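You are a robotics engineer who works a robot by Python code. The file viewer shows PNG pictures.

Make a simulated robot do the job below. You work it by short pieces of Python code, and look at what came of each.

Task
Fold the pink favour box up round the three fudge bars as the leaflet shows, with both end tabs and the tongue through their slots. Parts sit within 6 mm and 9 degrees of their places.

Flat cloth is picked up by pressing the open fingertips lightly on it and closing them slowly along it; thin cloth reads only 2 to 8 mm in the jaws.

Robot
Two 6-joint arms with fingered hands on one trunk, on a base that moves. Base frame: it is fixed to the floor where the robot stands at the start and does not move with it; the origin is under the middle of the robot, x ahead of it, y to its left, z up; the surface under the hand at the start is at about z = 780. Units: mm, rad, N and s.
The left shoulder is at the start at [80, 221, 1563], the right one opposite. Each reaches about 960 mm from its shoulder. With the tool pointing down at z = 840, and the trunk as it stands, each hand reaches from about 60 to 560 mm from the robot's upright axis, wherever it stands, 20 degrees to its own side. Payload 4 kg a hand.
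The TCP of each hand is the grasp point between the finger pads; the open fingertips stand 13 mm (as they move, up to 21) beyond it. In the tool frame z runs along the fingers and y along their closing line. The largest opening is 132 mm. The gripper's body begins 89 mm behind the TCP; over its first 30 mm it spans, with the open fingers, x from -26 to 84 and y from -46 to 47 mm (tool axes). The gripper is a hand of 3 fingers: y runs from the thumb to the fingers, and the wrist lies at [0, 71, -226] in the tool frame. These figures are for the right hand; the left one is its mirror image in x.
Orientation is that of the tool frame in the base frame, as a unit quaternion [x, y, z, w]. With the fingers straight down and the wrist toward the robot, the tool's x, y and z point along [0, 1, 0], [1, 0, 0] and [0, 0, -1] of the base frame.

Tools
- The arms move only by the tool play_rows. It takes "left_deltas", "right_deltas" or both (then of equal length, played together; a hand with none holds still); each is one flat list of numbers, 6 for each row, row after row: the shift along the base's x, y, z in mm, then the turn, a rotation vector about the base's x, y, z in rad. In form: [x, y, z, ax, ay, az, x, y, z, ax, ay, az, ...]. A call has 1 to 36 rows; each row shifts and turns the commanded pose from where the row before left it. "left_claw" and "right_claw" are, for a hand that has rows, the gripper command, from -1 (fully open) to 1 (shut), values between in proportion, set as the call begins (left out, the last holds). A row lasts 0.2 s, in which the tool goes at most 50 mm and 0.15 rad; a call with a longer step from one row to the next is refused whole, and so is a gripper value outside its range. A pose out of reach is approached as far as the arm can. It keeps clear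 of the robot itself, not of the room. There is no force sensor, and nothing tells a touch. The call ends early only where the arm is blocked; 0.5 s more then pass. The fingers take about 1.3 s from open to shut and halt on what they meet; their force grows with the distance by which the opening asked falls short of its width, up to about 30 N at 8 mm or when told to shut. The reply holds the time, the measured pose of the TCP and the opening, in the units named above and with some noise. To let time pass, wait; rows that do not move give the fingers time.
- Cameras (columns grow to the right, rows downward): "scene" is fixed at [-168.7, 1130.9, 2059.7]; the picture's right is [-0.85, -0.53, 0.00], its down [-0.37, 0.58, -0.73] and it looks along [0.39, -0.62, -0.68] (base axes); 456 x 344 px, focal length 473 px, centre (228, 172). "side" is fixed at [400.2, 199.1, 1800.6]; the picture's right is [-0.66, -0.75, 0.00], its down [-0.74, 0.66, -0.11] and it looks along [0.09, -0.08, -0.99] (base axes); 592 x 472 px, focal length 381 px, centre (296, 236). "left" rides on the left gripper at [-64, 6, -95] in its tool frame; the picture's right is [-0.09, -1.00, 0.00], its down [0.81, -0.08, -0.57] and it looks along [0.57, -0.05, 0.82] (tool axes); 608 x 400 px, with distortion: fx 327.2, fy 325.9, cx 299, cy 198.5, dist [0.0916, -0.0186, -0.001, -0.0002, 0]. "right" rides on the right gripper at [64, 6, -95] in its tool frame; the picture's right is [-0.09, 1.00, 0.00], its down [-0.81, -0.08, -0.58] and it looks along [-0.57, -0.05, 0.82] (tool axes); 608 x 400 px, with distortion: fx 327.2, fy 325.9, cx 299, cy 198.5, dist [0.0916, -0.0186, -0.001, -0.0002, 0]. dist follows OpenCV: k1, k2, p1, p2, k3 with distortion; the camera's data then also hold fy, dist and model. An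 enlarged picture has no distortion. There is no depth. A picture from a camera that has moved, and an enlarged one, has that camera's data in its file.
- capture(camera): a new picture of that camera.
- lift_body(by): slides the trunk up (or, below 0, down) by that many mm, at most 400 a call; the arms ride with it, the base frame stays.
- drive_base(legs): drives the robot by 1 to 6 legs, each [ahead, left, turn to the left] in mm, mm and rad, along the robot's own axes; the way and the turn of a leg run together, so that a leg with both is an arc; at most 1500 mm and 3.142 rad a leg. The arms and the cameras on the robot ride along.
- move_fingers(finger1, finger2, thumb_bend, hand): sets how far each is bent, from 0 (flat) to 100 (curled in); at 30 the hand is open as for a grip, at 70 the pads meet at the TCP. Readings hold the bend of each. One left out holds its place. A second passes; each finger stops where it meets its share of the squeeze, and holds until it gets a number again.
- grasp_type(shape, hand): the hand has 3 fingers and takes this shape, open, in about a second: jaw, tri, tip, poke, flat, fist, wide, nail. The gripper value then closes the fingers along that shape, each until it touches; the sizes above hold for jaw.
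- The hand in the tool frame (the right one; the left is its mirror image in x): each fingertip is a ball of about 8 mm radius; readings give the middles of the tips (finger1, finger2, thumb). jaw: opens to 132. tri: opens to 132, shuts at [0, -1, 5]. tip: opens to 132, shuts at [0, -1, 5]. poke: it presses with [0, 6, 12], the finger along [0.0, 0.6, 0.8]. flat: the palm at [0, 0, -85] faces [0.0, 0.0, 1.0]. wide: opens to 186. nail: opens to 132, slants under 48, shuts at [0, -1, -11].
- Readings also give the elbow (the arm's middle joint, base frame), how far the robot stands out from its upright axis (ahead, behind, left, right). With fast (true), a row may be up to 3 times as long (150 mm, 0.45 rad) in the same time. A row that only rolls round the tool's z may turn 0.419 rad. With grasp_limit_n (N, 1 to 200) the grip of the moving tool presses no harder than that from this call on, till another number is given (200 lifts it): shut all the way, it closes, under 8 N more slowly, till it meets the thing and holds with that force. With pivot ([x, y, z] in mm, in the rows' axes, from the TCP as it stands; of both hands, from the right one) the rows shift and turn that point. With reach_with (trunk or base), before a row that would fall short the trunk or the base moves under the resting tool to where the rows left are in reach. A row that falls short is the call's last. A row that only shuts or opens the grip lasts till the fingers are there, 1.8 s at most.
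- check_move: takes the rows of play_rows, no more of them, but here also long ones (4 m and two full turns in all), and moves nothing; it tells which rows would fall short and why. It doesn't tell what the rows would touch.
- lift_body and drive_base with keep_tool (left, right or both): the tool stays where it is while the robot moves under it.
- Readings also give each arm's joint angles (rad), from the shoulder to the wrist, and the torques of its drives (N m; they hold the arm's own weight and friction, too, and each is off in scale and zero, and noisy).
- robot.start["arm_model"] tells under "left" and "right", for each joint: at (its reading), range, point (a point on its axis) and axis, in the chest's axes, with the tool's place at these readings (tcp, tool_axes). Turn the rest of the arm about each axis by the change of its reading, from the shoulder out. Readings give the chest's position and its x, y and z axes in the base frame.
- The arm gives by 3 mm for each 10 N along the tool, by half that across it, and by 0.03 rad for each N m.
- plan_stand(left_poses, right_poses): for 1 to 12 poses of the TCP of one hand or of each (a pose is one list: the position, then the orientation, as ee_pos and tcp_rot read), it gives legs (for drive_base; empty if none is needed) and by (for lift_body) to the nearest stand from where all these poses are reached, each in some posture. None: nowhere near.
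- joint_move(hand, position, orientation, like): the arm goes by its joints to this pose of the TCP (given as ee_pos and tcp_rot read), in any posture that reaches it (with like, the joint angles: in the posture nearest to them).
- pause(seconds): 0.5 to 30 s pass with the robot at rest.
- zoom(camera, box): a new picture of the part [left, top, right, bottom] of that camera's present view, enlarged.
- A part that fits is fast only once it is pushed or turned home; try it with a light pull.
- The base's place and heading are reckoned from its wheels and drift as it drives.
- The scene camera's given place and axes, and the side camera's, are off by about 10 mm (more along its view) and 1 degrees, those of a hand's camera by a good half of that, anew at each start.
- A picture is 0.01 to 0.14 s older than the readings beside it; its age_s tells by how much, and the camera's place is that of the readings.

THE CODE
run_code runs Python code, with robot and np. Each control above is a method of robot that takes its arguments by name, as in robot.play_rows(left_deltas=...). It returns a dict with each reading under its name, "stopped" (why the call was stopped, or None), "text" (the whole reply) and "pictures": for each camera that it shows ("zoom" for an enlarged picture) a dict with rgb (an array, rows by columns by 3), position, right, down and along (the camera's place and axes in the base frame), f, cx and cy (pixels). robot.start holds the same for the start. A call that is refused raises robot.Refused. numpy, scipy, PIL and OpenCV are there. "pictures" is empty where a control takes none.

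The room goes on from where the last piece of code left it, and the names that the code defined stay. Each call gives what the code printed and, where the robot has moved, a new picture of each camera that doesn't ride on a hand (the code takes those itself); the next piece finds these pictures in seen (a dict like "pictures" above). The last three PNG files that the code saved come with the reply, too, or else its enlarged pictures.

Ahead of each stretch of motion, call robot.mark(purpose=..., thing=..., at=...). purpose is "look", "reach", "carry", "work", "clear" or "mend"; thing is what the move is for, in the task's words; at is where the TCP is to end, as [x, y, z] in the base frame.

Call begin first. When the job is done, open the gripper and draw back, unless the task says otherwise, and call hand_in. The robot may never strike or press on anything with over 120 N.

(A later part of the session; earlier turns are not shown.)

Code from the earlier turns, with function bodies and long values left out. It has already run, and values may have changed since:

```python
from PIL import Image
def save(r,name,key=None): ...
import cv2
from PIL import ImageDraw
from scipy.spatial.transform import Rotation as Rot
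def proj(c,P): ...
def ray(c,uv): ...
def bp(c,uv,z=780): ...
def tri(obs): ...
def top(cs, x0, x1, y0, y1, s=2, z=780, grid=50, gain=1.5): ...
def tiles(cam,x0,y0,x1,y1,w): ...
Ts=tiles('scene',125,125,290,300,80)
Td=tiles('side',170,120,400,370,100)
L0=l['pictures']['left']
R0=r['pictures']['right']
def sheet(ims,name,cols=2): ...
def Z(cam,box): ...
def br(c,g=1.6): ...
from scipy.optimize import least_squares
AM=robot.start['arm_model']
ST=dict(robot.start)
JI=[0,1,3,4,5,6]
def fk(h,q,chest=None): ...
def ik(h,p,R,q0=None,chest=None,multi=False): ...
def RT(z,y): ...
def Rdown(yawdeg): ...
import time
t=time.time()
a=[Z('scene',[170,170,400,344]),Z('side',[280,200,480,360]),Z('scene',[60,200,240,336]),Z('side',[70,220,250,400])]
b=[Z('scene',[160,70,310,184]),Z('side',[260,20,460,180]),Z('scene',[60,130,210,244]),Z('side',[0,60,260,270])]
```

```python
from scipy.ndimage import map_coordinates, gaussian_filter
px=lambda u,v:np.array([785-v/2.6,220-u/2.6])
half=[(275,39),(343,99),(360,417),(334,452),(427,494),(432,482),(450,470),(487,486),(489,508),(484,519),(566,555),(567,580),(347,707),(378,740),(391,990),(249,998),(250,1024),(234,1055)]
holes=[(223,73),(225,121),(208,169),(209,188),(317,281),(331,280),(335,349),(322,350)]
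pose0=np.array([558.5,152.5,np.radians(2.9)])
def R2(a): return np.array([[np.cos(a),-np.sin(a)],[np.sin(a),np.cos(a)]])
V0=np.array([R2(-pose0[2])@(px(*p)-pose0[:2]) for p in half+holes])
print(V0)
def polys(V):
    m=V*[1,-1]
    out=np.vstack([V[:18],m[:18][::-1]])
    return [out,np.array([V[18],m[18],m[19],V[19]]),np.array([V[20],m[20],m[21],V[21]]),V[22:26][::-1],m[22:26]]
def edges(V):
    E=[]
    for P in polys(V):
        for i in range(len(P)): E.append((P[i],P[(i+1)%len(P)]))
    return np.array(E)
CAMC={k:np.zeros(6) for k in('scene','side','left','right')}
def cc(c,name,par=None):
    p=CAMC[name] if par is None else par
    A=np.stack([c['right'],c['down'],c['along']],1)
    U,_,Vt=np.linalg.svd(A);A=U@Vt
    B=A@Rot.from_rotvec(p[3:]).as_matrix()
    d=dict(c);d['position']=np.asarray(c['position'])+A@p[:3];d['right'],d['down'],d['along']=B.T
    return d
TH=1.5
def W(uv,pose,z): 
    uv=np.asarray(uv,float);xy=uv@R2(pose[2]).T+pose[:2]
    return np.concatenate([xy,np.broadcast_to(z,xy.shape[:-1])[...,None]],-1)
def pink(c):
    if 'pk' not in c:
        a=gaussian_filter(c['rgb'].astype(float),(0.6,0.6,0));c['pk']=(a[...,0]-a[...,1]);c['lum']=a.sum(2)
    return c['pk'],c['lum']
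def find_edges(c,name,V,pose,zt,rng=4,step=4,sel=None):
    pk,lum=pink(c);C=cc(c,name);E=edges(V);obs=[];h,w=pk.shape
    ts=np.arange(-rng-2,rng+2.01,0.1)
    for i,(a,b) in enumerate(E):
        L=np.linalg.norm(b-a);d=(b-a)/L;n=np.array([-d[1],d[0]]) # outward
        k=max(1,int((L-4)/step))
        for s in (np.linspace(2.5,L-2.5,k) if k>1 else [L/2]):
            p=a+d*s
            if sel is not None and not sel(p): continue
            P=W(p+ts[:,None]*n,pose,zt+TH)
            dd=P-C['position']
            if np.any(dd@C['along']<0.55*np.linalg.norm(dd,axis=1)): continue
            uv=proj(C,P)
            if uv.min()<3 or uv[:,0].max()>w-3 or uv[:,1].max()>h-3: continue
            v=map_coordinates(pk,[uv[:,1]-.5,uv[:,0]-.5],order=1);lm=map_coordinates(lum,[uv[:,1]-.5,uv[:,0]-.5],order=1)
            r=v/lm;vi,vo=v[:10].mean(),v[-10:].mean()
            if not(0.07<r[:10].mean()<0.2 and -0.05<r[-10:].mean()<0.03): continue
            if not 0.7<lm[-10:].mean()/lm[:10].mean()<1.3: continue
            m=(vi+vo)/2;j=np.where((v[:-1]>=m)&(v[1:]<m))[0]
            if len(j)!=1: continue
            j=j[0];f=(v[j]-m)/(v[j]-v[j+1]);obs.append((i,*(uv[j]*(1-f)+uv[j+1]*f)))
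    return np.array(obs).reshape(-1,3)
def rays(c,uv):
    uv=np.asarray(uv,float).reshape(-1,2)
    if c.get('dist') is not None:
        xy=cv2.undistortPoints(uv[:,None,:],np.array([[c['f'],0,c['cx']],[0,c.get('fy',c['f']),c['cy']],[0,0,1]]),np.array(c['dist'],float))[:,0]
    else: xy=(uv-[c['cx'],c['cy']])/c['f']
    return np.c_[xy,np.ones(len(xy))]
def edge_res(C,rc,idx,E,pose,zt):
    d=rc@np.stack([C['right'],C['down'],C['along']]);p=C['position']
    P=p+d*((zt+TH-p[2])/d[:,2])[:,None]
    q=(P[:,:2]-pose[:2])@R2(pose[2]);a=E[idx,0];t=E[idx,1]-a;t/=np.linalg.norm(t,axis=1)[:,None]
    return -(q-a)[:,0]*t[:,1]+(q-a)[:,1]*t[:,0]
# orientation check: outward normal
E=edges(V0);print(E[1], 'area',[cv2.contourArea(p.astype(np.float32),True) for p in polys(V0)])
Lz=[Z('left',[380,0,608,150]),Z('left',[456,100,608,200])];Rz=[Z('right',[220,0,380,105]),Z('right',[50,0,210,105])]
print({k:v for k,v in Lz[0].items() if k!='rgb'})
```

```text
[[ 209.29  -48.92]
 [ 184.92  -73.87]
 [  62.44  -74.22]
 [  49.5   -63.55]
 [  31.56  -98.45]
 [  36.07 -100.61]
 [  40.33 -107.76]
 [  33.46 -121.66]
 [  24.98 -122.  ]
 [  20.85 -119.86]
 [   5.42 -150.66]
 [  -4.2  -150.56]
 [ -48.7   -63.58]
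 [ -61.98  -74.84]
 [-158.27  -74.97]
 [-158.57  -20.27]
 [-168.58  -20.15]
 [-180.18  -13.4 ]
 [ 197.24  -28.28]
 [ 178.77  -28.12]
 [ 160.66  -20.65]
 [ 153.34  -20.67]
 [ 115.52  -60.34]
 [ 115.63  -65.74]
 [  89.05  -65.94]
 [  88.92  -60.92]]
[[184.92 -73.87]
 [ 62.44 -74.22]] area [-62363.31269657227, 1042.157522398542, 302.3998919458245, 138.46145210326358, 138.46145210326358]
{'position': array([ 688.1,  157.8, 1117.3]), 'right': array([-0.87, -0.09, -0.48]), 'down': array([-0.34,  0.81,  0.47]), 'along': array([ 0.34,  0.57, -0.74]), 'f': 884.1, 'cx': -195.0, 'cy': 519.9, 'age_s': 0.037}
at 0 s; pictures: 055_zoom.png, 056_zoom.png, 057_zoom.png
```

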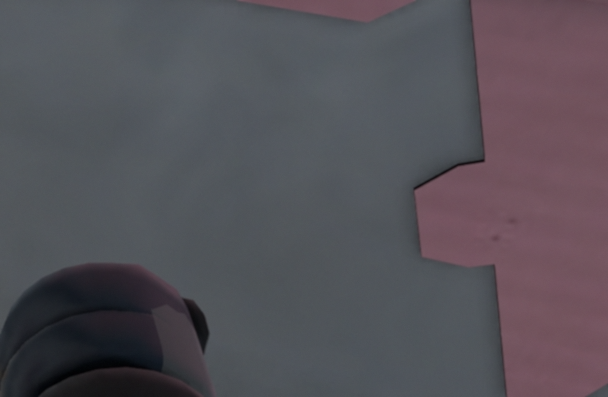

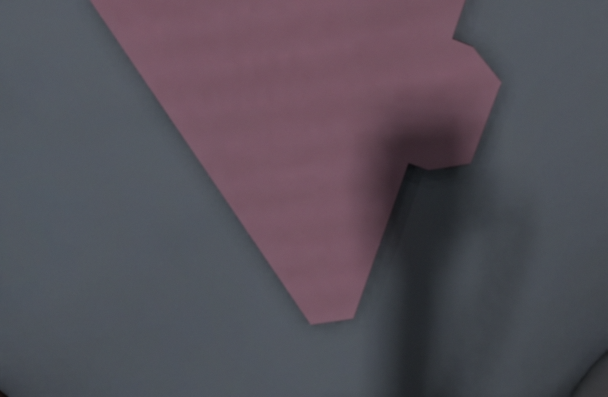

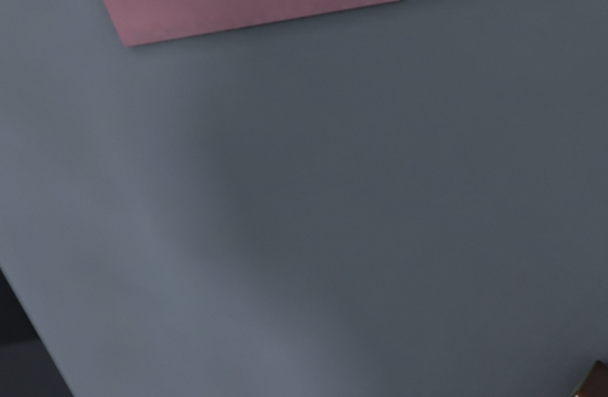

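```python
S0=robot.start['pictures']['scene'];D0=robot.start['pictures']['side']
def mp(i,s,V): return V[i]*[1,1 if s=='r' else -1]
pts=[]
for i,s,u,v in[(0,'r',506,41),(14,'r',628,966),(14,'l',249,986),(10,'r',791,545),(10,'l',33,584),(0,'l',252,52)]:
    pts.append(('scene',S0,i,s,proj(S0,[775-v/2.6,355-u/2.6,780])))
for i in(0,10,14,17): pts.append(('side',D0,i,'r',proj(D0,[*px(*half[i]),780])))
for i,u,v in[(0,513,86),(1,473,128),(3,504,352),(6,432,374)]: pts.append(('left',L0,i,'l',proj(L0,[830-v/1.7,520-u/1.7,780])))
for i,u,v in[(10,883,428),(11,883,445),(6,806,371),(14,764,717)]: pts.append(('right',R0,i,'r',proj(R0,[830-v/1.7,520-u/1.7,780])))
names=['scene','side','left','right']
SIG={'scene':[10,10,18,.017,.017,.017],'side':[10,10,18,.017,.017,.017],'left':[4,4,6,.008,.008,.008],'right':[4,4,6,.008,.008,.008]}
def f(x):
    cam={n:x[6*k:6*k+6] for k,n in enumerate(names)};pose=x[24:27];zt=x[27];s=x[28]
    r=[cam[n]/SIG[n] for n in names]+[[(zt-780)/3,(s-1)/.02]]
    for n,c,i,sd,uv in pts: r.append((bp(cc(c,n,cam[n]),uv,zt+TH)-W(mp(i,sd,V0)*s,pose,zt+TH))[:2]/0.7)
    return np.concatenate(r)
o=least_squares(f,np.r_[np.zeros(24),pose0,780,1],x_scale=np.r_[sum([SIG[n] for n in names],[]),1,1,.01,1,.01])
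print(o.x[24:],o.cost)
for k,n in enumerate(names): CAMC[n]=o.x[6*k:6*k+6].copy();print(n,CAMC[n][:3],np.degrees(CAMC[n][3:]))
pose=o.x[24:27].copy();zt=o.x[27];V=V0*o.x[28]
VIEWS=[('scene',c) for c in Ts]+[('side',c) for c in Td]+[('left',c) for c in Lz]+[('right',c) for c in Rz]
PTOBS=[]
def BA(views,freeV=True,rng=4):
    global pose,zt,V
    data=[]
    for n,c in views:
        ob=find_edges(c,n,V,pose,zt,rng)
        if len(ob)>2: data.append((n,c,ob[:,0].astype(int),rays(c,ob[:,1:])))
    groups=sorted({(n,tuple(np.round(c['position']/3))) for n,c,_,_ in data if n in('left','right')})
    gi=[groups.index((n,tuple(np.round(c['position']/3)))) if n in('left','right') else -1 for n,c,_,_ in data]
    ps=np.array([.4,.4,.4,.002,.002,.002]);Vr=V.copy()
    def f(x):
        cam={n:x[6*k:6*k+6] for k,n in enumerate(names)};po=x[24:27];z=x[27];Vv=Vr*x[28]+x[29:81].reshape(-1,2);g=x[81:].reshape(-1,6)
        E=edges(Vv)
        r=[cam[n]/SIG[n] for n in names]+[[(z-780)/3,(x[28]-1)/.02,(Vv[3,0]+Vv[12,0]-0.5)/.05],x[29:81]/(1. if freeV else .01),(g/ps).ravel()]
        for (n,c,idx,rc),k in zip(data,gi):
            e=edge_res(cc(c,n,cam[n]+(g[k] if k>=0 else 0)),rc,idx,E,po,z)/0.6
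            r.append(np.sign(e)*np.sqrt(np.log1p(4*e*e))/2)
        for ex in PTOBS: r.append(ex(cam,z))
        return np.concatenate(r)
    x0=np.r_[np.concatenate([CAMC[n] for n in names]),pose,zt,1,np.zeros(52+6*len(groups))]
    o=least_squares(f,x0,x_scale=np.r_[sum([SIG[n] for n in names],[]),1,1,.01,1,.01,np.ones(52),np.tile(ps,len(groups))],max_nfev=25)
    x=o.x
    for k,n in enumerate(names): CAMC[n]=x[6*k:6*k+6].copy();print(n,CAMC[n][:3],np.degrees(CAMC[n][3:]),sum(len(d[2]) for d in data if d[0]==n))
    pose=x[24:27].copy();zt=x[27];V=Vr*x[28]+x[29:81].reshape(-1,2)
    cov=np.linalg.inv(o.jac.T@o.jac)
    print('pose',pose[:2],np.degrees(pose[2]),'zt',zt,'s',x[28],'cost',o.cost,len(o.fun),'sd',np.sqrt(np.diag(cov))[24:29]);print(x[81:].reshape(-1,6)/ps)
BA(VIEWS);print(V)
```

```text
[569.01 154.46   0.05 779.69   1.  ] 12.639683313468465
scene [ 3.52 -6.87 -2.65] [0.83 0.27 0.34]
side [-3.31 -2.    3.5 ] [ 0.26 -0.29  0.01]
left [ 1.45  1.22 -8.71] [0.26 0.07 0.45]
right [ 2.34 -3.57  2.52] [ 0.19  0.33 -0.2 ]
scene [ 2.32 -8.64 -1.68] [0.77 0.3  0.43] 298
side [-3.54 -1.99  4.82] [ 0.31 -0.28  0.26] 152
left [ 1.61  1.62 -8.39] [0.16 0.08 0.09] 86
right [ 2.29 -3.42  3.35] [0.18 0.27 0.01] 27
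pose [569.39 154.22] 2.8159242251355576 zt 779.7541660209779 s 1.0002528040190901 cost 17.971656667707283 654 sd [3.15 3.42 0.   2.57 0.01]
[[ 0.04  0.04 -0.09  0.09  0.04  0.05]
 [ 0.06 -0.09  0.04  0.1   0.15  0.01]]
[[ 209.18  -50.07]
 [ 184.24  -75.1 ]
 [  62.1   -75.02]
 [  48.85  -63.09]
 [  31.14  -98.37]
 [  35.54 -100.89]
 [  40.19 -107.83]
 [  33.42 -121.58]
 [  24.76 -122.26]
 [  20.37 -119.81]
 [   5.11 -149.95]
 [  -4.43 -150.16]
 [ -48.35  -63.07]
 [ -61.41  -74.92]
 [-157.58  -74.95]
 [-157.64  -20.49]
 [-168.23  -20.39]
 [-179.44  -13.61]
 [ 196.92  -28.86]
 [ 178.3   -29.19]
 [ 160.33  -20.61]
 [ 153.03  -20.63]
 [ 115.1   -60.22]
 [ 115.16  -65.61]
 [  88.73  -65.8 ]
 [  88.63  -60.8 ]]
at 0 s; pictures: none, as the robot has not moved
```

```python
a=top([cc(c,'scene') for c in Ts],360,560,-120,460,2,z=802,grid=20)
b=top([cc(c,'side') for c in Td],360,560,-120,460,2,z=802,grid=20)
Rb=Z('right',[120,90,280,210])
c_=top([cc(L0,'left'),cc(Rb,'right')],360,560,-120,460,2,z=802,grid=20)
sheet([a,b,c_],'a.png',1)
Sc=cc(S0,'scene');Dc=cc(D0,'side')
def sz(box,W,H,u,v):
    k=max((box[2]-box[0])/W,(box[3]-box[1])/H);return (box[0]+box[2])/2+(u-W/2)*k,(box[1]+box[3])/2+(v-H/2)*k
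print('peg',tri([(Sc,sz([60,200,240,336],456,344,234,586-472)),(Dc,sz([70,220,250,400],592,472,881-592,866-472))]))
print('peg base',tri([(Sc,sz([60,200,240,336],456,344,250,700-472)),(Dc,sz([70,220,250,400],592,472,962-592,815-472))]))
print('wafer',tri([(Sc,sz([60,200,240,336],456,344,228,526-472)),(Dc,sz([70,220,250,400],592,472,952-592,604-472))]))
print('yellow',tri([(Sc,sz([60,200,240,336],456,344,181,519-472)),(Dc,sz([70,220,250,400],592,472,910-592,545-472))]))
print('leaflet corner',tri([(Sc,sz([60,130,210,244],456,344,202,662-472)),(cc(L0,'left'),(328,171))]))
print('pot',tri([(Sc,sz([160,70,310,184],456,344,131,228)),(cc(R0,'right'),(456,205))]))
```

```text
peg [ 459.41  522.47 1019.63]
peg base [461.01 525.5  799.42]
wafer [600.3  380.45 900.78]
yellow [678.87 382.79 869.28]
leaflet corner [771.78 302.28 875.64]
pot [658.3  -27.32 914.82]
at 0 s; pictures: a.png
```

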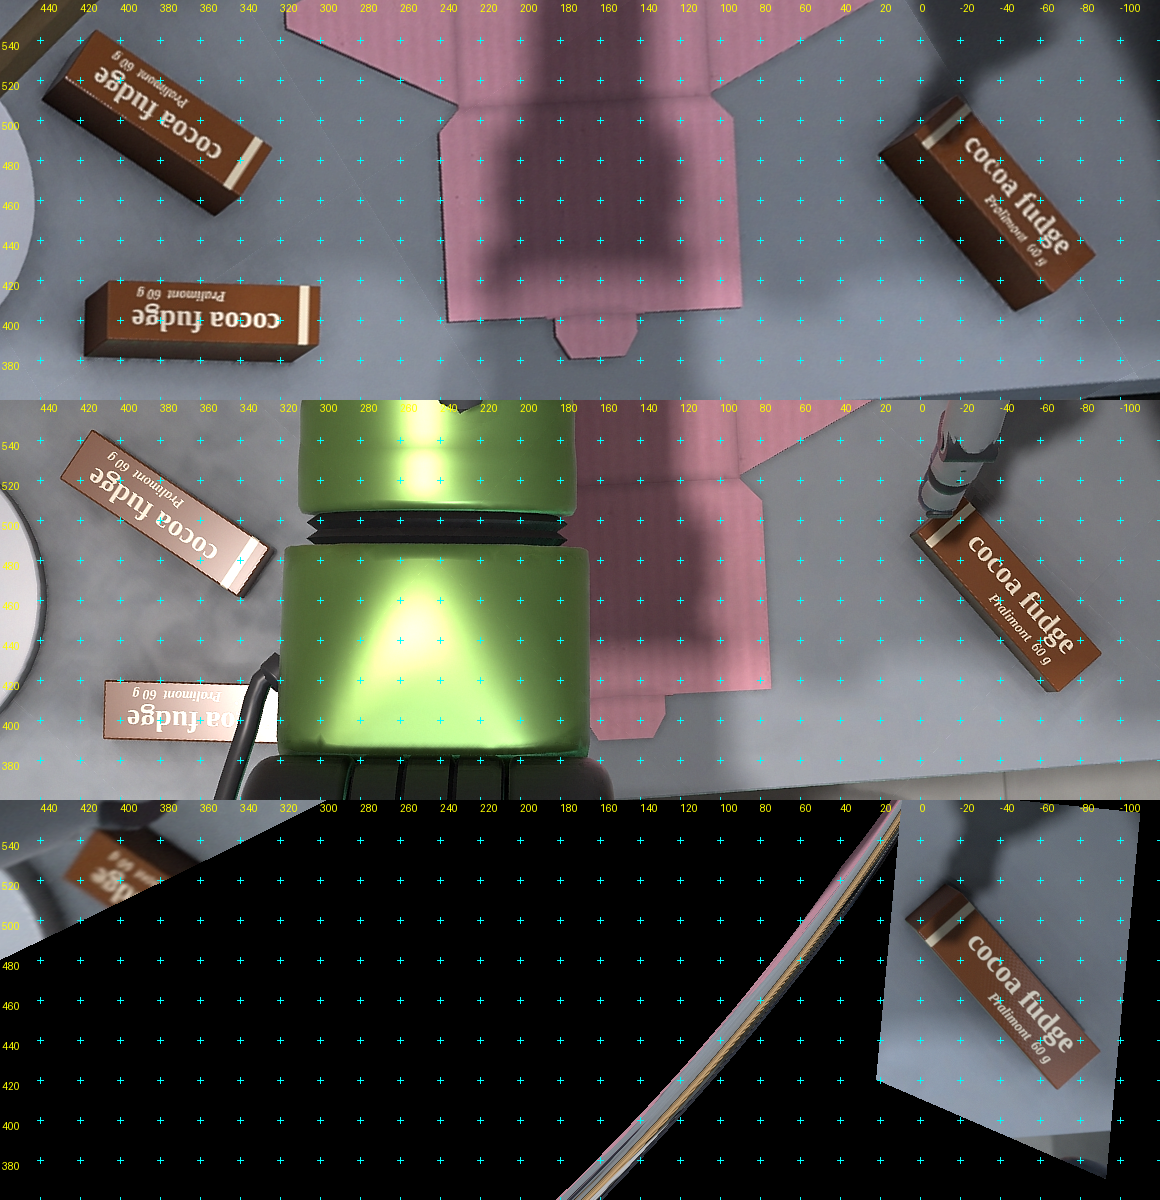

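```python
def rodr(a,t):
    K=np.array([[0,-a[2],a[1]],[a[2],0,-a[0]],[-a[1],a[0],0]]);return np.eye(3)+np.sin(t)*K+(1-np.cos(t))*K@K
Rx=lambda t:rodr([1,0,0],t);Ry=lambda t:rodr([0,1,0],t);Rz_=lambda t:rodr([0,0,1],t)
# closed form, level chest
KIN={}
for h in('left','right'):
    m=AM[h];C=np.array(robot.start['chest axes']).T
    P=[C@np.array(m['point'][j]) for j in JI];A=[C@np.array(m['axis'][j]) for j in JI];T=C@np.array(m['tool_axes']).T
    sg=np.sign(A[0][2]);yaw=sg*m['at'][0];Z_=Rz_(-yaw)
    u=Z_@(P[2]-P[1]);f_=Z_@(P[4]-P[2])
    KIN[h]=dict(sh=P[1],sg=sg,l1=np.hypot(u[0],u[2]),l2=np.hypot(f_[0],f_[2]),a1=np.arctan2(u[2],u[0]),a2=np.arctan2(f_[2],f_[0]),A=[Z_@a/np.linalg.norm(a) for a in A],T=Z_@T,w=T.T@(P[4]-C@np.array(m['tcp'])),at=np.array(m['at']))
    print(h,KIN[h]['l1'],KIN[h]['l2'],KIN[h]['w'],T.T@A[5])
def ikc(h,p,R,chest):
    k=KIN[h];w=np.asarray(p)+R@k['w'];sh=np.asarray(chest)+k['sh'];d=w-sh
    yaw=np.arctan2(d[1],d[0]);r=np.hypot(d[0],d[1]);D=np.hypot(r,d[2])
    if D>k['l1']+k['l2']-1: return None,D,w,None
    b=np.arccos((k['l1']**2+D*D-k['l2']**2)/(2*k['l1']*D));a1=np.arctan2(d[2],r)-b
    el=np.array([k['l1']*np.cos(a1),k['l1']*np.sin(a1)]);a2=np.arctan2(d[2]-el[1],r-el[0])
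    q=k['at'].copy();q[0]=yaw*k['sg'];q[1]+=a1-k['a1'];q[3]+=(a2-a1)-(k['a2']-k['a1'])
    Rw=(Rz_(yaw)@rodr(k['A'][1],a2-k['a2'])).T@R@k['T'].T  # = R4 R5 R6
    a4,a5,a6=k['A'][3:]
    t=Rw@a6
    a6z=rodr(a5,-k['at'][5])@a6;s=np.sign(a6z@a4)
    q5=-np.arccos(np.clip(s*(t@a4),-1,1));v=rodr(a5,q5-k['at'][5])@a6
    ang=lambda a,x,y:np.arctan2(a@np.cross(x,y),x@y-(a@x)*(a@y))
    d4=ang(a4,v,t);R6=(rodr(a4,d4)@rodr(a5,q5-k['at'][5])).T@Rw;d6=ang(a6,a5,R6@a5)
    wr=lambda x:(x+np.pi)%(2*np.pi)-np.pi
    q[4]=wr(q[4]+d4);q[5]=q5;q[6]=wr(q[6]+d6)
    return q,D,w,sh+[el[0]*np.cos(yaw),el[0]*np.sin(yaw),el[1]]
def Rt(yaw,tilt):
    # tool y heads along yaw; tilt>0 leans tool z toward that heading (thumb low)
    a=np.radians(yaw);t=np.radians(tilt);d=np.array([np.cos(a),np.sin(a),0]);up=np.array([0,0,1.])
    return RT(d*np.sin(t)-up*np.cos(t),d*np.cos(t)+up*np.sin(t))
tests=[('left','A+',[503,377,792],Rt(56,0)),('left','A-',[503,377,792],Rt(-124,0)),('left','B+',[405,356,792],Rt(90,0)),('left','B-',[405,356,792],Rt(-90,0)),
('left','pl+',[584,155,880],Rt(93,0)),('left','pl-',[584,155,880],Rt(-87,0)),('right','C-',[462,-46,792],Rt(-138,0)),('right','C+',[462,-46,792],Rt(42,0)),('right','pl-',[555,153,792],Rt(-87,0)),('right','pl+',[555,153,792],Rt(93,0)),
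('left','scoop',[562,290,800],Rt(-87,30)),('right','scoop',[576,20,800],Rt(93,30)),('left','fold',[566,200,850],Rt(-87,50)),('right','fold',[572,110,850],Rt(93,50)),
('right','hold',[550,153,815],RT([.8,0,-.6],[0,-1,0])),('left','back',[710,220,800],Rt(-87,30)),('left','back2',[570,200,900],Rt(-87,50)),('left','tongue',[405,147,800],Rt(3,35)),('right','tongue',[405,147,800],Rt(3,35))]
for dx,dy,dz in[(0,0,-200),(0,0,-280),(60,130,-150),(60,130,-220)]:
    print(dx,dy,dz);ch=np.array(robot.start['chest position'])+[dx,dy,dz]
    for h,n,p,R in tests:
        q,D,w,e=ikc(h,p,R,ch);print('  ',h,n,q,int(D),w.round(),None if e is None else e.round())
```

```text
left 376.91701899925516 344.12723407650105 [   0.07   70.69 -225.6 ] [-0.    0.64 -0.77]
right 376.87423581650995 344.0835539375717 [  -0.07   70.71 -225.6 ] [ 0.   -0.64  0.77]
0 0 -200
   left A+ [ 0.43  0.35  0.    1.31  0.44 -2.24  0.72] 614 [ 542.  436. 1018.] [ 230.  291. 1023.]
   left A- [ 0.25  0.04  0.    1.73 -0.47 -1.24 -2.38] 523 [ 464.  318. 1018.] [131. 234. 988.]
   left B+ [ 0.56  0.01  0.    1.76  0.67 -2.08  1.25] 515 [ 405.  427. 1018.] [115. 244. 987.]
   left B- [ 0.19 -0.13  0.    1.91 -0.68 -1.61 -1.85] 477 [ 405.  285. 1018.] [ 69. 219. 985.]
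   left pl+ [ 0.01  0.35  0.    1.57  0.72 -1.81  1.83] 561 [ 580.  226. 1106.] [ 246.  223. 1023.]
   left pl- [-0.26  0.42  0.    1.46 -0.74 -2.01 -1.54] 584 [ 588.   84. 1106.] [ 263.  172. 1035.]
   right C- [-0.37 -0.07  0.    1.85  0.26 -1.12  2.74] 492 [ 409.  -93. 1018.] [  90. -217.  985.]
   right C+ [-0.47  0.29  0.    1.4  -0.24 -2.36 -0.37] 596 [ 515.    1. 1018.] [ 208. -155. 1013.]
   right pl- [-0.56  0.54  0.    1.02  0.63 -1.24  1.97] 662 [ 559.   82. 1018.] [ 270. -100. 1059.]
   right pl+ None 732 [ 551.  224. 1018.] None
   left scoop [ 0.25  0.31  0.    1.42 -0.17 -1.69 -1.79] 594 [ 559.  342. 1031.] [ 226.  258. 1016.]
   right scoop [-0.36  0.42  0.    1.24 -0.17 -1.72 -1.28] 627 [ 579.  -31. 1031.] [ 257. -153. 1036.]
   left fold [ 0.22  0.3   0.    1.48  0.18 -1.81 -1.7 ] 581 [ 559.  327. 1049.] [ 225.  253. 1015.]
   right fold [-0.39  0.44  0.    1.27  0.17 -1.65 -1.22] 622 [ 579.  -17. 1049.] [ 260. -147. 1039.]
   right hold [-0.81  0.1   0.    1.45  0.   -0.46  2.02] 586 [369.  82. 950.] [ 134. -165.  993.]
   left back [ 0.08  0.82  0.    0.55 -0.18 -1.37 -1.56] 710 [ 707.  272. 1031.] [ 380.  245. 1135.]
   left back2 [ 0.22  0.34  0.    1.58  0.18 -1.94 -1.67] 559 [ 563.  327. 1099.] [ 236.  256. 1020.]
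   left tongue [-0.3  -0.31  0.    2.08  0.03 -1.86  0.36] 428 [ 334.  143. 1025.] [  6. 244. 993.]
   right tongue [-0.96  0.17  0.    1.59  0.07 -1.81  0.93] 556 [ 334.  143. 1025.] [ 138. -138.  998.]
0 0 -280
   left A+ [ 0.43  0.37  0.    1.51  0.54 -2.44  0.86] 573 [ 542.  436. 1018.] [237. 294. 947.]
   left A- [ 0.25  0.08  0.    1.92 -0.45 -1.45 -2.48] 475 [ 464.  318. 1018.] [146. 238. 911.]
   left B+ [ 0.56  0.05  0.    1.95  0.78 -2.26  1.44] 466 [ 405.  427. 1018.] [129. 252. 909.]
   left B- [ 0.19 -0.09  0.    2.1  -0.7  -1.79 -2.  ] 423 [ 405.  285. 1018.] [ 86. 223. 905.]
   left pl+ [ 0.01  0.43  0.    1.7   0.77 -1.96  1.98] 529 [ 580.  226. 1106.] [270. 223. 956.]
   left pl- [-0.26  0.49  0.    1.6  -0.82 -2.16 -1.71] 554 [ 588.   84. 1106.] [283. 167. 969.]
   right C- [-0.37 -0.03  0.    2.04  0.24 -1.35  2.81] 440 [ 409.  -93. 1018.] [ 106. -210.  906.]
   right C+ [-0.47  0.32  0.    1.6  -0.31 -2.58 -0.47] 554 [ 515.    1. 1018.] [ 217. -151.  937.]
   right pl- [-0.56  0.54  0.    1.26  0.6  -1.43  2.11] 624 [ 559.   82. 1018.] [ 270. -100.  979.]
   right pl+ [-0.76  0.85  0.    0.71 -0.57 -1.98 -0.98] 698 [ 551.  224. 1018.] [ 303.  -10. 1062.]
   left scoop [ 0.25  0.34  0.    1.6  -0.18 -1.91 -1.83] 553 [ 559.  342. 1031.] [237. 261. 941.]
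   right scoop [-0.36  0.45  0.    1.44 -0.18 -1.94 -1.32] 589 [ 579.  -31. 1031.] [ 264. -151.  960.]
   left fold [ 0.22  0.35  0.    1.65  0.19 -2.02 -1.65] 542 [ 559.  327. 1049.] [240. 257. 942.]
   right fold [-0.39  0.47  0.    1.46  0.17 -1.87 -1.18] 586 [ 579.  -17. 1049.] [ 270. -143.  965.]
   right hold [-0.81  0.1   0.    1.69  0.   -0.7   2.02] 533 [369.  82. 950.] [ 133. -165.  913.]
   left back [ 0.08  0.76  0.    0.91 -0.18 -1.66 -1.61] 677 [ 707.  272. 1031.] [ 364.  244. 1035.]
   left back2 [ 0.22  0.41  0.    1.72  0.21 -2.14 -1.62] 527 [ 563.  327. 1099.] [259. 261. 952.]
   left tongue [-0.3  -0.26  0.    2.28  0.03 -2.11  0.37] 368 [ 334.  143. 1025.] [ 24. 239. 909.]
   right tongue [-0.96  0.21  0.    1.78  0.08 -2.04  0.94] 511 [ 334.  143. 1025.] [ 146. -126.  923.]
60 130 -150
   left A+ [ 0.21  0.08  0.    1.53  0.54 -2.09  0.93] 569 [ 542.  436. 1018.] [ 206.  365. 1041.]
   left A- [-0.1  -0.15  0.    1.78 -0.63 -1.31 -2.  ] 510 [ 464.  318. 1018.] [ 122.  353. 1035.]
   left B+ [ 0.28 -0.28  0.    1.9   0.68 -1.78  1.38] 480 [ 405.  427. 1018.] [  75.  333. 1041.]
   left B- [-0.25 -0.29  0.    1.9  -0.69 -1.76 -1.41] 479 [ 405.  285. 1018.] [  72.  369. 1041.]
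   left pl+ [-0.28  0.22  0.    1.62  0.65 -1.57  1.99] 550 [ 580.  226. 1106.] [ 253.  319. 1053.]
   left pl- [-0.54  0.39  0.    1.37 -0.66 -2.09 -1.22] 604 [ 588.   84. 1106.] [ 293.  260. 1079.]
   right C- [ 0.01 -0.3   0.    1.91  0.51 -1.11  2.29] 477 [ 409.  -93. 1018.] [  66.  -89. 1042.]
   right C+ [-0.24  0.01  0.    1.61 -0.39 -2.22 -0.64] 551 [ 515.    1. 1018.] [ 181.  -80. 1037.]
   right pl- [-0.39  0.2   0.    1.39  0.67 -1.37  1.84] 600 [ 559.   82. 1018.] [ 242.  -48. 1051.]
   right pl+ [-0.65  0.39  0.    1.11 -0.59 -1.88 -1.05] 650 [ 551.  224. 1018.] [ 282.   18. 1080.]
   left scoop [-0.02  0.1   0.    1.55 -0.17 -1.66 -1.51] 566 [ 559.  342. 1031.] [ 216.  350. 1042.]
   right scoop [-0.13  0.16  0.    1.47 -0.17 -1.64 -1.5 ] 583 [ 579.  -31. 1031.] [ 238.  -77. 1048.]
   left fold [-0.06  0.1   0.    1.6   0.17 -1.68 -1.44] 554 [ 559.  327. 1049.] [ 216.  347. 1042.]
   right fold [-0.17  0.17  0.    1.52  0.17 -1.66 -1.44] 573 [ 579.  -17. 1049.] [ 239.  -74. 1048.]
   right hold [-0.65 -0.22  0.    1.65  0.42 -0.37  1.55] 543 [369.  82. 950.] [ 104. -118. 1038.]
   left back [-0.14  0.59  0.    0.82 -0.17 -1.45 -1.35] 687 [ 707.  272. 1031.] [ 379.  318. 1122.]
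   left back2 [-0.06  0.12  0.    1.72  0.18 -1.82 -1.42] 526 [ 563.  327. 1099.] [ 224.  347. 1044.]
   left tongue [-0.82 -0.26  0.    1.9   0.07 -1.7   0.88] 479 [ 334.  143. 1025.] [ 100.  395. 1040.]
   right tongue [-0.88 -0.21  0.    1.86  0.06 -1.71  0.83] 490 [ 334.  143. 1025.] [ 114. -122. 1037.]
60 130 -220
   left A+ [ 0.21  0.09  0.    1.73  0.62 -2.26  1.06] 523 [ 542.  436. 1018.] [209. 366. 971.]
   left A- [-0.1  -0.14  0.    1.98 -0.61 -1.48 -2.12] 458 [ 464.  318. 1018.] [125. 353. 965.]
   left B+ [ 0.28 -0.28  0.    2.09  0.72 -1.94  1.52] 425 [ 405.  427. 1018.] [ 77. 333. 971.]
   left B- [-0.25 -0.28  0.    2.1  -0.72 -1.92 -1.55] 423 [ 405.  285. 1018.] [ 74. 368. 971.]
   left pl+ [-0.28  0.26  0.    1.76  0.66 -1.72  2.11] 514 [ 580.  226. 1106.] [269. 315. 989.]
   left pl- [-0.54  0.42  0.    1.52 -0.74 -2.23 -1.37] 572 [ 588.   84. 1106.] [ 303.  255. 1016.]
   right C- [ 0.01 -0.29  0.    2.11  0.47 -1.29  2.39] 421 [ 409.  -93. 1018.] [ 68. -89. 972.]
   right C+ [-0.24  0.02  0.    1.81 -0.47 -2.41 -0.75] 503 [ 515.    1. 1018.] [184. -80. 967.]
   right pl- [-0.39  0.2   0.    1.59  0.65 -1.53  1.97] 556 [ 559.   82. 1018.] [242. -48. 981.]
   right pl+ [-0.65  0.38  0.    1.34 -0.64 -2.06 -1.18] 610 [ 551.  224. 1018.] [ 278.   15. 1007.]
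   left scoop [-0.02  0.11  0.    1.74 -0.18 -1.86 -1.55] 521 [ 559.  342. 1031.] [220. 350. 973.]
   right scoop [-0.13  0.17  0.    1.66 -0.18 -1.84 -1.54] 540 [ 579.  -31. 1031.] [242. -77. 979.]
   left fold [-0.06  0.12  0.    1.78  0.18 -1.88 -1.4 ] 511 [ 559.  327. 1049.] [224. 347. 974.]
   right fold [-0.17  0.19  0.    1.69  0.18 -1.86 -1.4 ] 532 [ 579.  -17. 1049.] [246. -73. 980.]
   right hold [-0.65 -0.25  0.    1.88  0.28 -0.56  1.71] 485 [369.  82. 950.] [  95. -124.  969.]
   left back [-0.14  0.55  0.    1.1  -0.17 -1.68 -1.39] 651 [ 707.  272. 1031.] [ 367.  320. 1042.]
   left back2 [-0.06  0.17  0.    1.87  0.19 -2.01 -1.38] 488 [ 563.  327. 1099.] [242. 346. 979.]
   left tongue [-0.82 -0.25  0.    2.09  0.07 -1.9   0.9 ] 425 [ 334.  143. 1025.] [103. 392. 969.]
   right tongue [-0.88 -0.2   0.    2.05  0.07 -1.91  0.85] 438 [ 334.  143. 1025.] [ 117. -118.  967.]
at 0 s; pictures: none, as the robot has not moved
```

```python
def overlay(c,name,lines,col=(0,255,0),g=1.5,pts=(),I=None):
    C=cc(c,name);I=Image.fromarray(br(c,g)) if I is None else I;D=ImageDraw.Draw(I)
    for Lp in lines:
        Lp=np.asarray(Lp,float)
        P=np.vstack([np.linspace(Lp[i],Lp[i+1],8) for i in range(len(Lp)-1)])
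        d=P-C['position'];ok=d@C['along']>0.5*np.linalg.norm(d,axis=1);uv=proj(C,P)
        for i in range(len(P)-1):
            if ok[i] and ok[i+1]: D.line([*(uv[i]-.5),*(uv[i+1]-.5)],fill=col)
    for p,r in pts:
        uv=proj(C,p)-.5;rr=r*C['f']/((np.asarray(p)-C['position'])@C['along'])
        if rr>0: D.ellipse([uv[0]-rr,uv[1]-rr,uv[0]+rr,uv[1]+rr],outline=(255,255,0))
    return I
Rc=cc(R0,'right')
for uv in[(237,258),(250,292),(262,322),(324,245),(421,273)]: print('socket',bp(Rc,uv,825))
s1=Z('scene',[215,85,305,175]);s2=Z('side',[320,35,440,175])
ln=[[[x,y,780],[x,y,900],[x,y+5,900],[x,y,900],[x,y,1000]] for x,y in[(490,-150),(590,-150),(690,-190),(490,-230)]]
sheet([overlay(s1,'scene',ln),overlay(s2,'side',ln),overlay(R0,'right',ln)],'a.png')
```

```text
socket [ 491.81 -149.37  825.  ]
socket [ 495.93 -202.99  825.  ]
socket [ 500.97 -258.39  825.  ]
socket [ 581.7  -139.81  825.  ]
socket [ 681.5  -188.76  825.  ]
at 0 s; pictures: a.png
```

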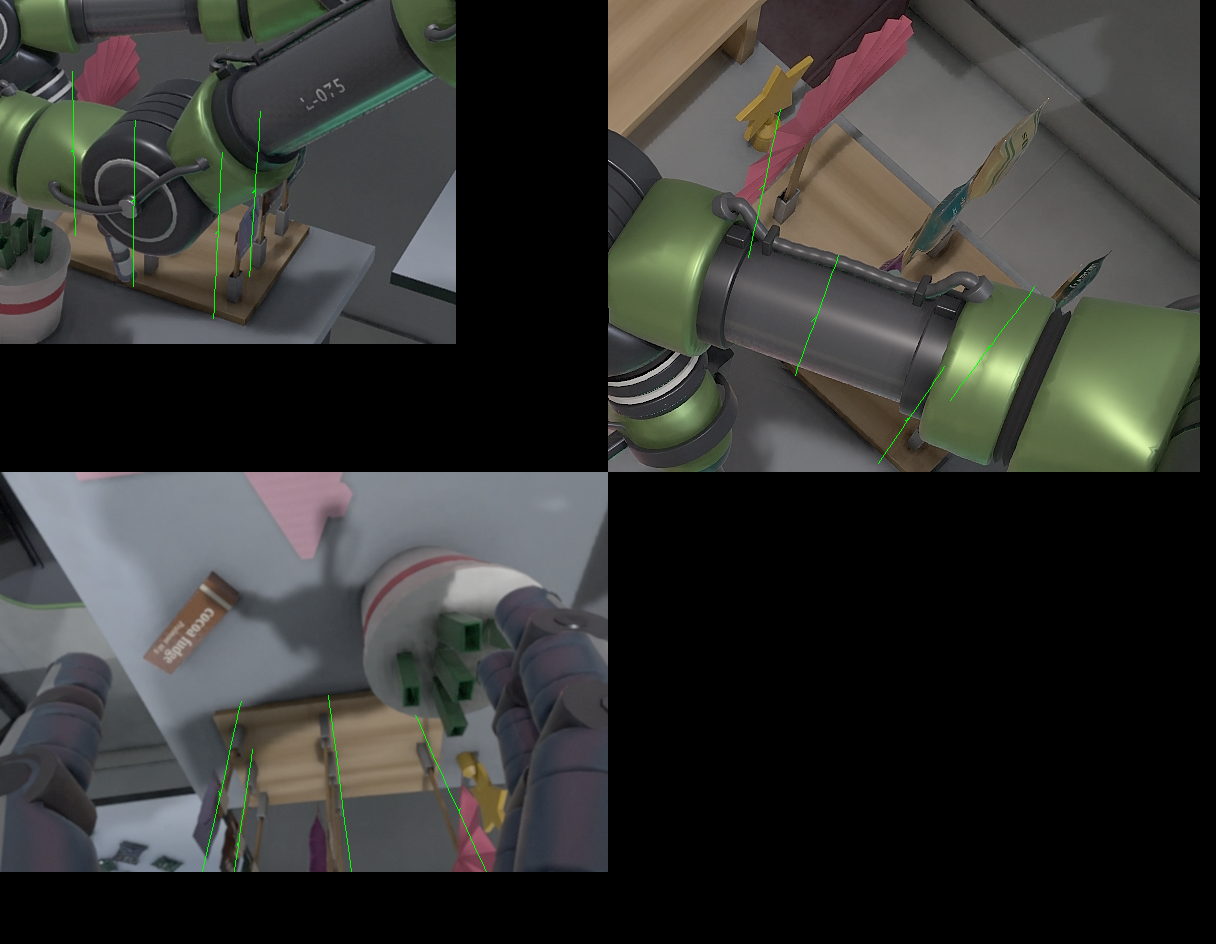

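```python
from scipy.spatial.transform import Slerp
from scipy.interpolate import CubicSpline, PchipInterpolator
def meas(h): return np.array(ST[h+'_ee_pos'],float),Rot.from_quat(ST[h+'_tcp_rot']).as_matrix()
CMD={h:meas(h) for h in('left','right')}
CMD['right']=(CMD['right'][0],Rt(0,0))
def upd(r):
    for k,v in r.items():
        if k not in('pictures','text'): ST[k]=v
    return r
def fkc(h,q,chest=None):
    k=KIN[h];chest=np.array(ST['chest position'] if chest is None else chest)
    yaw=q[0]*k['sg'];a1=k['a1']+q[1]-k['at'][1];a2=k['a2']+q[1]-k['at'][1]+q[3]-k['at'][3]
    r=k['l1']*np.cos(a1)+k['l2']*np.cos(a2);z=k['l1']*np.sin(a1)+k['l2']*np.sin(a2)
    w=chest+k['sh']+[r*np.cos(yaw),r*np.sin(yaw),z]
    R=Rz_(yaw)@rodr(k['A'][1],a2-k['a2'])
    for a,j in zip(k['A'][3:],(4,5,6)): R=R@rodr(a,q[j]-k['at'][j])
    R=R@k['T'];U,_,Vt=np.linalg.svd(R);R=U@Vt
    return w-R@k['w'],R
def ease(n):
    t=np.arange(1,n+1)/n;return 0.35*t+0.65*(t*t*(3-2*t))
def jpath(h,p,R,n,start=None,bump=None):
    ch=np.array(ST['chest position']);p0,R0_=start or CMD[h]
    q0=ikc(h,p0,R0_,ch)[0];q1=ikc(h,p,R,ch)[0];out=[]
    for s in ease(n):
        pp,RR=fkc(h,q0+(q1-q0)*s)
        if bump is not None: pp=pp+np.array(bump)*np.sin(np.pi*s)
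        out.append((pp,RR))
    out[-1]=(np.array(p,float),R);return out
def lpath(h,way,n=None,start=None,v=35,w=0.11):
    way=[start or CMD[h]]+[(np.array(p,float),R) for p,R in way]
    P=np.array([p for p,_ in way]);Rs=Rot.from_matrix([R for _,R in way])
    seg=np.maximum(np.maximum(np.linalg.norm(np.diff(P,axis=0),axis=1)/v,(Rs[1:]*Rs[:-1].inv()).magnitude()/w),1e-3)
    T=np.r_[0,np.cumsum(seg)];n=n or max(2,int(np.ceil(T[-1])))
    sp=PchipInterpolator(T,P) if len(P)>2 else (lambda t:P[0]+(P[1]-P[0])*t/T[-1]);sl=Slerp(T,Rs)
    return [(sp(t),sl(t).as_matrix()) for t in np.clip(ease(n)*T[-1],0,T[-1])]
def rows(h,path):
    p,R=CMD[h];o=[]
    for pp,RR in path:
        o+=[*(pp-p),*Rot.from_matrix(RR@R.T).as_rotvec()];p,R=pp,RR
    return [float(x) for x in o]
def pad(L,R_):
    n=max(len(L or []),len(R_ or []))
    return [None if x is None else list(x)+[x[-1]]*(n-len(x)) for x in(L,R_)]
def chk(L=None,R=None,show=False,dz=0):
    L,R=pad(L,R);kw={}
    for h,P in(('left',L),('right',R)):
        if P is None: continue
        d=np.array(rows(h,P)).reshape(-1,6);kw[h+'_deltas']=rows(h,P)
        Q=[ikc(h,p,Rr,np.array(ST['chest position'])+[0,0,dz]) for p,Rr in P]
        print(h,len(P),'max step',np.linalg.norm(d[:,:3],axis=1).max().round(1),np.linalg.norm(d[:,3:],axis=1).max().round(3),'D',int(max(q[1] for q in Q)))
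        if all(q[0] is not None for q in Q): A=np.array([q[0] for q in Q]);print('  qmin',A.min(0),'qmax',A.max(0))
        if show:
            for (p,Rr),q in list(zip(P,Q))[::2]: print('   ',p.round(),Rr[:,2],q[0],q[2].round())
    print(robot.check_move(**kw)['text'])
def status():
    for h in('left','right'):
        p,R=meas(h);print(h,p,'err',p-CMD[h][0],np.degrees(Rot.from_matrix(R@CMD[h][1].T).as_rotvec()),'gap',ST[h+'_finger_gap'],'q',np.array(ST[h+'_joint angles']))
    print('t',ST['time_s'],'chest',ST['chest position'],'stopped',ST['stopped'])
def go(L=None,R=None,lc=None,rc=None,quiet=False,**kw):
    if L is None and lc is not None: L=[CMD['left']]
    if R is None and rc is not None: R=[CMD['right']]
    L,R=pad(L,R)
    for h,P,c in(('left',L,lc),('right',R,rc)):
        if P is None: continue
        kw[h+'_deltas']=rows(h,P)
        if c is not None: kw[h+'_claw']=float(c)
    r=upd(robot.play_rows(**kw))
    for h,P in(('left',L),('right',R)):
        if P is not None: CMD[h]=(np.array(P[-1][0],float),P[-1][1]) if not r['stopped'] else meas(h)
    if r['stopped']: print('STOPPED',r['stopped'],r['text'])
    if not quiet: status()
    return r
claw=lambda g:1-2*g/132
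barA=np.array([503.3,377.5]);barB=np.array([404.8,355.7]);barC=np.array([462.4,-45.9])
PL=jpath('left',[*barA,1090],Rt(-123.8,0),24);PR=jpath('right',[*barC,1090],Rt(131.5,0),24,bump=[0,0,0])
chk(PL,PR,True)
```

```text
left 24 max step 20.2 0.126 D 669
  qmin [ 0.    0.1   0.    0.97 -0.45 -1.8  -2.5 ] qmax [ 0.25  0.65  0.    1.95 -0.01 -1.5  -0.05]
    [ 729.  222. 1033.] [ 0.49 -0.02 -0.87] [ 0.    0.65  0.    0.97 -0.01 -1.8  -0.05] [ 680.  224. 1264.]
    [ 729.  224. 1035.] [ 0.52 -0.08 -0.85] [ 0.02  0.62  0.    1.03 -0.03 -1.79 -0.18] [ 672.  232. 1264.]
    [ 726.  228. 1039.] [ 0.54 -0.15 -0.83] [ 0.04  0.57  0.    1.1  -0.07 -1.76 -0.37] [ 660.  243. 1265.]
    [ 717.  232. 1044.] [ 0.54 -0.24 -0.81] [ 0.06  0.52  0.    1.19 -0.11 -1.74 -0.59] [ 644.  255. 1268.]
    [ 701.  240. 1049.] [ 0.51 -0.31 -0.8 ] [ 0.08  0.47  0.    1.29 -0.15 -1.7  -0.84] [ 624.  267. 1271.]
    [ 677.  251. 1053.] [ 0.45 -0.36 -0.82] [ 0.11  0.41  0.    1.4  -0.2  -1.67 -1.11] [ 602.  279. 1275.]
    [ 649.  267. 1057.] [ 0.37 -0.38 -0.85] [ 0.14  0.35  0.    1.51 -0.25 -1.64 -1.39] [ 578.  291. 1281.]
    [ 617.  287. 1061.] [ 0.28 -0.35 -0.89] [ 0.16  0.29  0.    1.62 -0.3  -1.6  -1.66] [ 552.  300. 1288.]
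    [ 584.  310. 1066.] [ 0.19 -0.28 -0.94] [ 0.19  0.23  0.    1.72 -0.34 -1.57 -1.91] [ 527.  307. 1295.]
    [ 554.  334. 1072.] [ 0.12 -0.19 -0.97] [ 0.21  0.18  0.    1.8  -0.38 -1.54 -2.14] [ 503.  313. 1302.]
    [ 528.  356. 1080.] [ 0.06 -0.1  -0.99] [ 0.23  0.14  0.    1.88 -0.41 -1.52 -2.32] [ 484.  316. 1309.]
    [ 510.  372. 1087.] [ 0.01 -0.03 -1.  ] [ 0.24  0.11  0.    1.93 -0.44 -1.5  -2.46] [ 469.  318. 1314.]
right 24 max step 16.3 0.137 D 704
  qmin [-0.6   0.12  0.    0.64 -0.72 -2.   -1.98] qmax [-0.42  0.73  0.    1.92  0.27 -1.85  0.4 ]
    [569.  26. 976.] [ 0.02  0.02 -1.  ] [-0.42  0.73  0.    0.64  0.27 -2.    0.4 ] [ 636.   25. 1203.]
    [576.  33. 976.] [ 0.07  0.07 -0.99] [-0.43  0.7   0.    0.71  0.21 -1.99  0.27] [ 629.   28. 1206.]
    [581.  42. 978.] [ 0.13  0.14 -0.98] [-0.44  0.65  0.    0.81  0.14 -1.98  0.09] [ 618.   32. 1211.]
    [582.  51. 983.] [ 0.17  0.22 -0.96] [-0.46  0.6   0.    0.92  0.05 -1.96 -0.13] [ 603.   36. 1218.]
    [577.  58. 991.] [ 0.18  0.3  -0.94] [-0.47  0.53  0.    1.05 -0.05 -1.95 -0.37] [ 584.   38. 1227.]
    [ 566.   59. 1002.] [ 0.16  0.34 -0.93] [-0.49  0.47  0.    1.2  -0.16 -1.93 -0.63] [ 562.   39. 1238.]
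    [ 549.   53. 1015.] [ 0.12  0.36 -0.93] [-0.51  0.4   0.    1.34 -0.27 -1.92 -0.9 ] [ 537.   38. 1250.]
    [ 530.   40. 1029.] [ 0.07  0.33 -0.94] [-0.53  0.33  0.    1.48 -0.38 -1.9  -1.16] [ 510.   34. 1264.]
    [ 510.   21. 1044.] [ 0.03  0.26 -0.96] [-0.55  0.27  0.    1.61 -0.49 -1.88 -1.41] [ 483.   28. 1279.]
    [ 492.   -1. 1059.] [ 0.01  0.18 -0.98] [-0.57  0.21  0.    1.73 -0.58 -1.87 -1.62] [ 458.   21. 1292.]
    [ 477.  -22. 1074.] [ 0.    0.09 -1.  ] [-0.58  0.17  0.    1.83 -0.65 -1.86 -1.8 ] [ 437.   15. 1304.]
    [ 466.  -40. 1086.] [-0.    0.02 -1.  ] [-0.59  0.13  0.    1.9  -0.71 -1.85 -1.93] [ 421.    9. 1313.]
every row is in reach
left fingertips at the last pose, as now bent (base frame): [[451.0, 322.0, 1086.0], [471.0, 309.0, 1086.0], [543.0, 439.0, 1087.0]]
right fingertips at the last pose, as now bent (base frame): [[403.0, 0.0, 1086.0], [421.0, 16.0, 1086.0], [510.0, -103.0, 1087.0]]
at 0 s; pictures: scene, side
```

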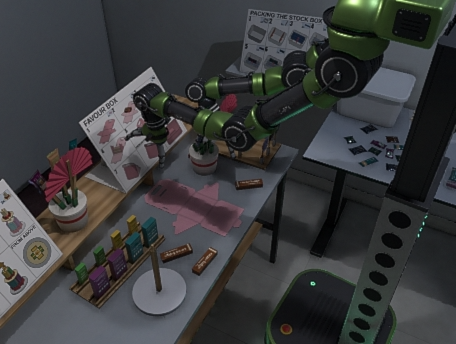

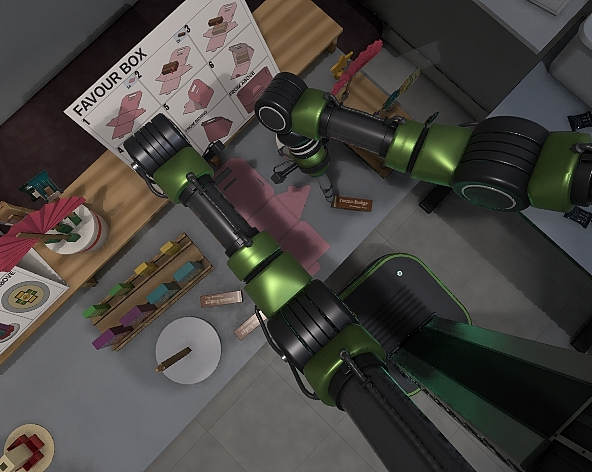

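```python
robot.mark(purpose='reach',thing='fudge bars',at=[462,-46,890])
go(PL,PR,rc=claw(64))
c0=np.array(ST['chest position'])
upd(robot.lift_body(by=-200))
for h in CMD: CMD[h]=(CMD[h][0]+[0,0,-200],CMD[h][1])
status();print(ST['right_fingertips'],ST['right_bend'])
def cap(n): return robot.capture(camera=n)['pictures'][n]
L1=cap('left');R1=cap('right')
def blank_lines(): return [W(np.vstack([p,p[:1]]),pose,zt+TH) for p in polys(V)]
def bar_lines(c,yaw,z0,l=104,w=29,h=23):
    q=np.array([[1,1],[1,-1],[-1,-1],[-1,1],[1,1]])*[l/2,w/2];po=np.array([c[0],c[1],np.radians(yaw)])
    return [W(q,po,z0+h),W(q,po,z0)]
BL=bar_lines(barA,56.2,zt)+bar_lines(barB,89.5,zt)+bar_lines(barC,41.5,zt)
sheet([overlay(L1,'left',blank_lines()+BL),overlay(R1,'right',blank_lines()+BL)],'a.png')
```

```text
left [ 502.9  376.4 1091. ] err [-0.4 -1.1  1. ] [-0.21 -0.3   0.08] gap 131.7 q [ 0.25  0.09  0.    1.96 -0.44 -1.5  -2.5 ]
right [ 460.9  -47.9 1091.4] err [-1.5 -2.   1.4] [-0.04  0.11  0.08] gap 63.1 q [-0.6   0.11  0.    1.94 -0.73 -1.85 -1.98]
t 6.2 chest [2.9, 1.4, 1562.3] stopped None
left [504.1 376.1 891.5] err [ 0.8 -1.4  1.5] [-0.21 -0.3   0.08] gap 131.7 q [ 0.25  0.09  0.    1.96 -0.44 -1.5  -2.5 ]
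right [460.6 -47.9 892.6] err [-1.8 -2.   2.6] [ 0.    0.   -0.03] gap 63.1 q [-0.6   0.11  0.    1.94 -0.73 -1.85 -1.98]
t 9.1 chest [2.9, 1.3, 1364.5] stopped None
[[11.6, 39.3, 4.2], [-11.7, 40.4, 5.0], [-0.1, -40.7, 4.0]] [51.0, 51.0, 51.0]
at 9 s; pictures: scene, side, a.png
```

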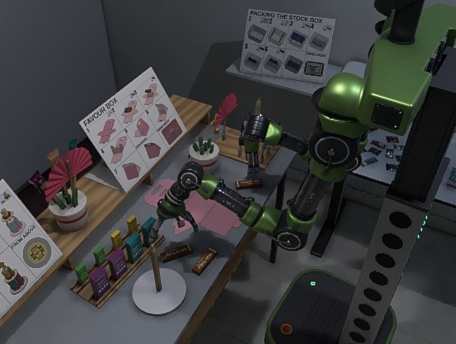

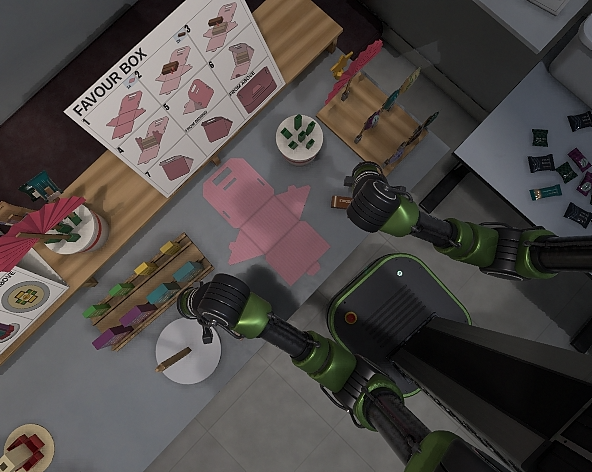

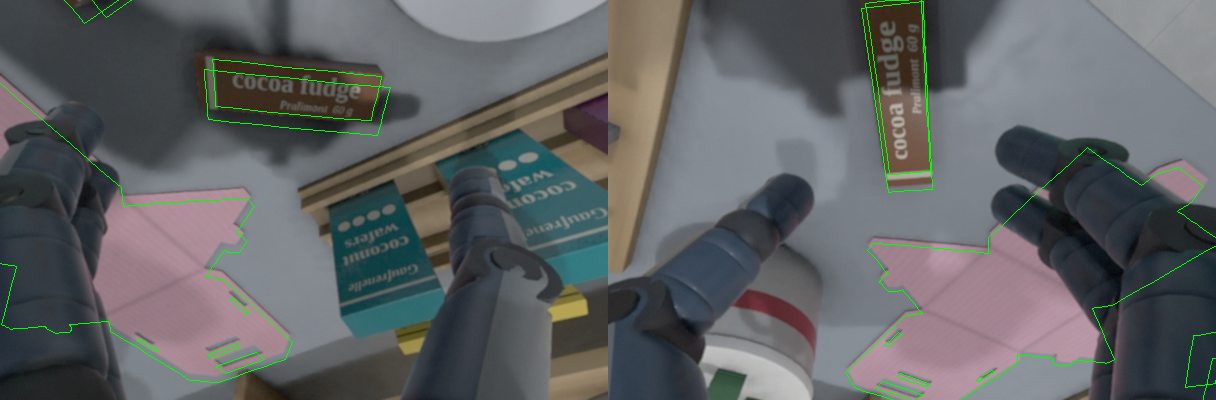

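```python
def avgpose(cs):
    P=np.mean([c['position'] for c in cs],0);ax={k:np.mean([c[k] for c in cs],0) for k in('right','down','along')}
    for c in cs: c['position']=P;c.update(ax)
    return cs
Lz1=[Z('left',b) for b in([100,170,300,302],[100,268,300,400],[180,30,410,181],[0,50,150,150])];Rz1=[Z('right',b) for b in([240,215,420,333],[230,280,410,400],[380,280,560,400],[140,0,450,204],[500,140,608,230])]
print([c['position'] for c in Lz1])
avgpose(Lz1+[L1]);avgpose(Rz1+[R1])
Td2=tiles('side',195,150,340,295,100)
VIEWS=[('scene',c) for c in Ts]+[('side',c) for c in Td2]+[('left',c) for c in Lz+Lz1]+[('right',c) for c in Rz+Rz1]
BA(VIEWS,rng=6);BA(VIEWS,rng=3)
sheet([overlay(Lz1[2],'left',BL),overlay(Rz1[3],'right',BL),overlay(Lz1[0],'left',blank_lines()),overlay(Rz1[0],'right',blank_lines())],'a.png')
lf=tiles('side',55,0,295,205,100)
# rectify leaflet
src=np.float32([[63.5,111.5],[224,-32],[285,83],[166,197]]);dst=np.float32([[0,0],[1200,0],[1200,1000],[0,1000]])
H=cv2.getPerspectiveTransform(dst,src);gx,gy=np.meshgrid(np.arange(1200.),np.arange(1000.));g=cv2.perspectiveTransform(np.dstack([gx,gy]).astype(np.float32),H)
out=np.zeros((1000,1200,3),np.uint8)
for c in lf:
    u=(g[...,0]-296)/D0['f']*c['f']+c['cx'];v=(g[...,1]-236)/D0['f']*c['f']+c['cy'];h,w=c['rgb'].shape[:2]
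    im=cv2.remap(c['rgb'],(u-.5).astype(np.float32),(v-.5).astype(np.float32),cv2.INTER_CUBIC);m=(u>2)&(u<w-2)&(v>2)&(v<h-2);out[m]=im[m]
Image.fromarray(br(out,1.3)).save('leaflet.png')
```

```text
[array([446.8, 406.8, 985. ]), array([446.8, 406.8, 985. ]), array([446.8, 406.8, 985. ]), array([446.8, 406.8, 985. ])]
scene [ -4.2   -3.67 -22.38] [0.96 0.58 0.2 ] 289
side [-0.22 -2.68 -4.05] [ 0.24 -0.34  0.17] 295
left [  0.79   2.86 -10.48] [0.07 0.05 0.07] 108
right [ 1.92 -1.75  2.74] [0.   0.16 0.01] 134
pose [568.05 153.82] 2.9378163760081213 zt 779.0030005680921 s 1.0111054113314557 cost 33.49144542648342 929 sd [0.55 0.58 0.   2.3  0.  ]
[[-0.13  0.06 -0.05 -0.08 -0.16 -0.05]
 [ 0.15  0.01 -0.07  0.12  0.18  0.09]
 [-0.03  0.05  0.1  -0.19 -0.05  0.03]
 [ 0.07 -0.1  -0.07  0.19  0.14 -0.03]]
scene [ -4.28  -2.78 -19.96] [0.99 0.58 0.16] 299
side [-0.93 -3.34 -2.83] [ 0.21 -0.28  0.12] 347
left [  3.6    2.65 -11.87] [-0.01 -0.32 -0.07] 170
right [ 1.61 -1.67  3.19] [-0.    0.22 -0.03] 258
pose [567.77 153.48] 2.9805742218471103 zt 779.0995371652692 s 0.9988333661126244 cost 19.01921923010594 1177 sd [0.51 0.47 0.   2.28 0.  ]
[[-0.08  0.07 -0.14 -0.15 -0.35 -0.28]
 [ 0.17 -0.01  0.    0.15  0.18  0.24]
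 [-0.05  0.03  0.08 -0.14 -0.14  0.2 ]
 [ 0.09 -0.07 -0.04  0.14  0.26 -0.22]]
at 9 s; pictures: a.png, leaflet.png
```

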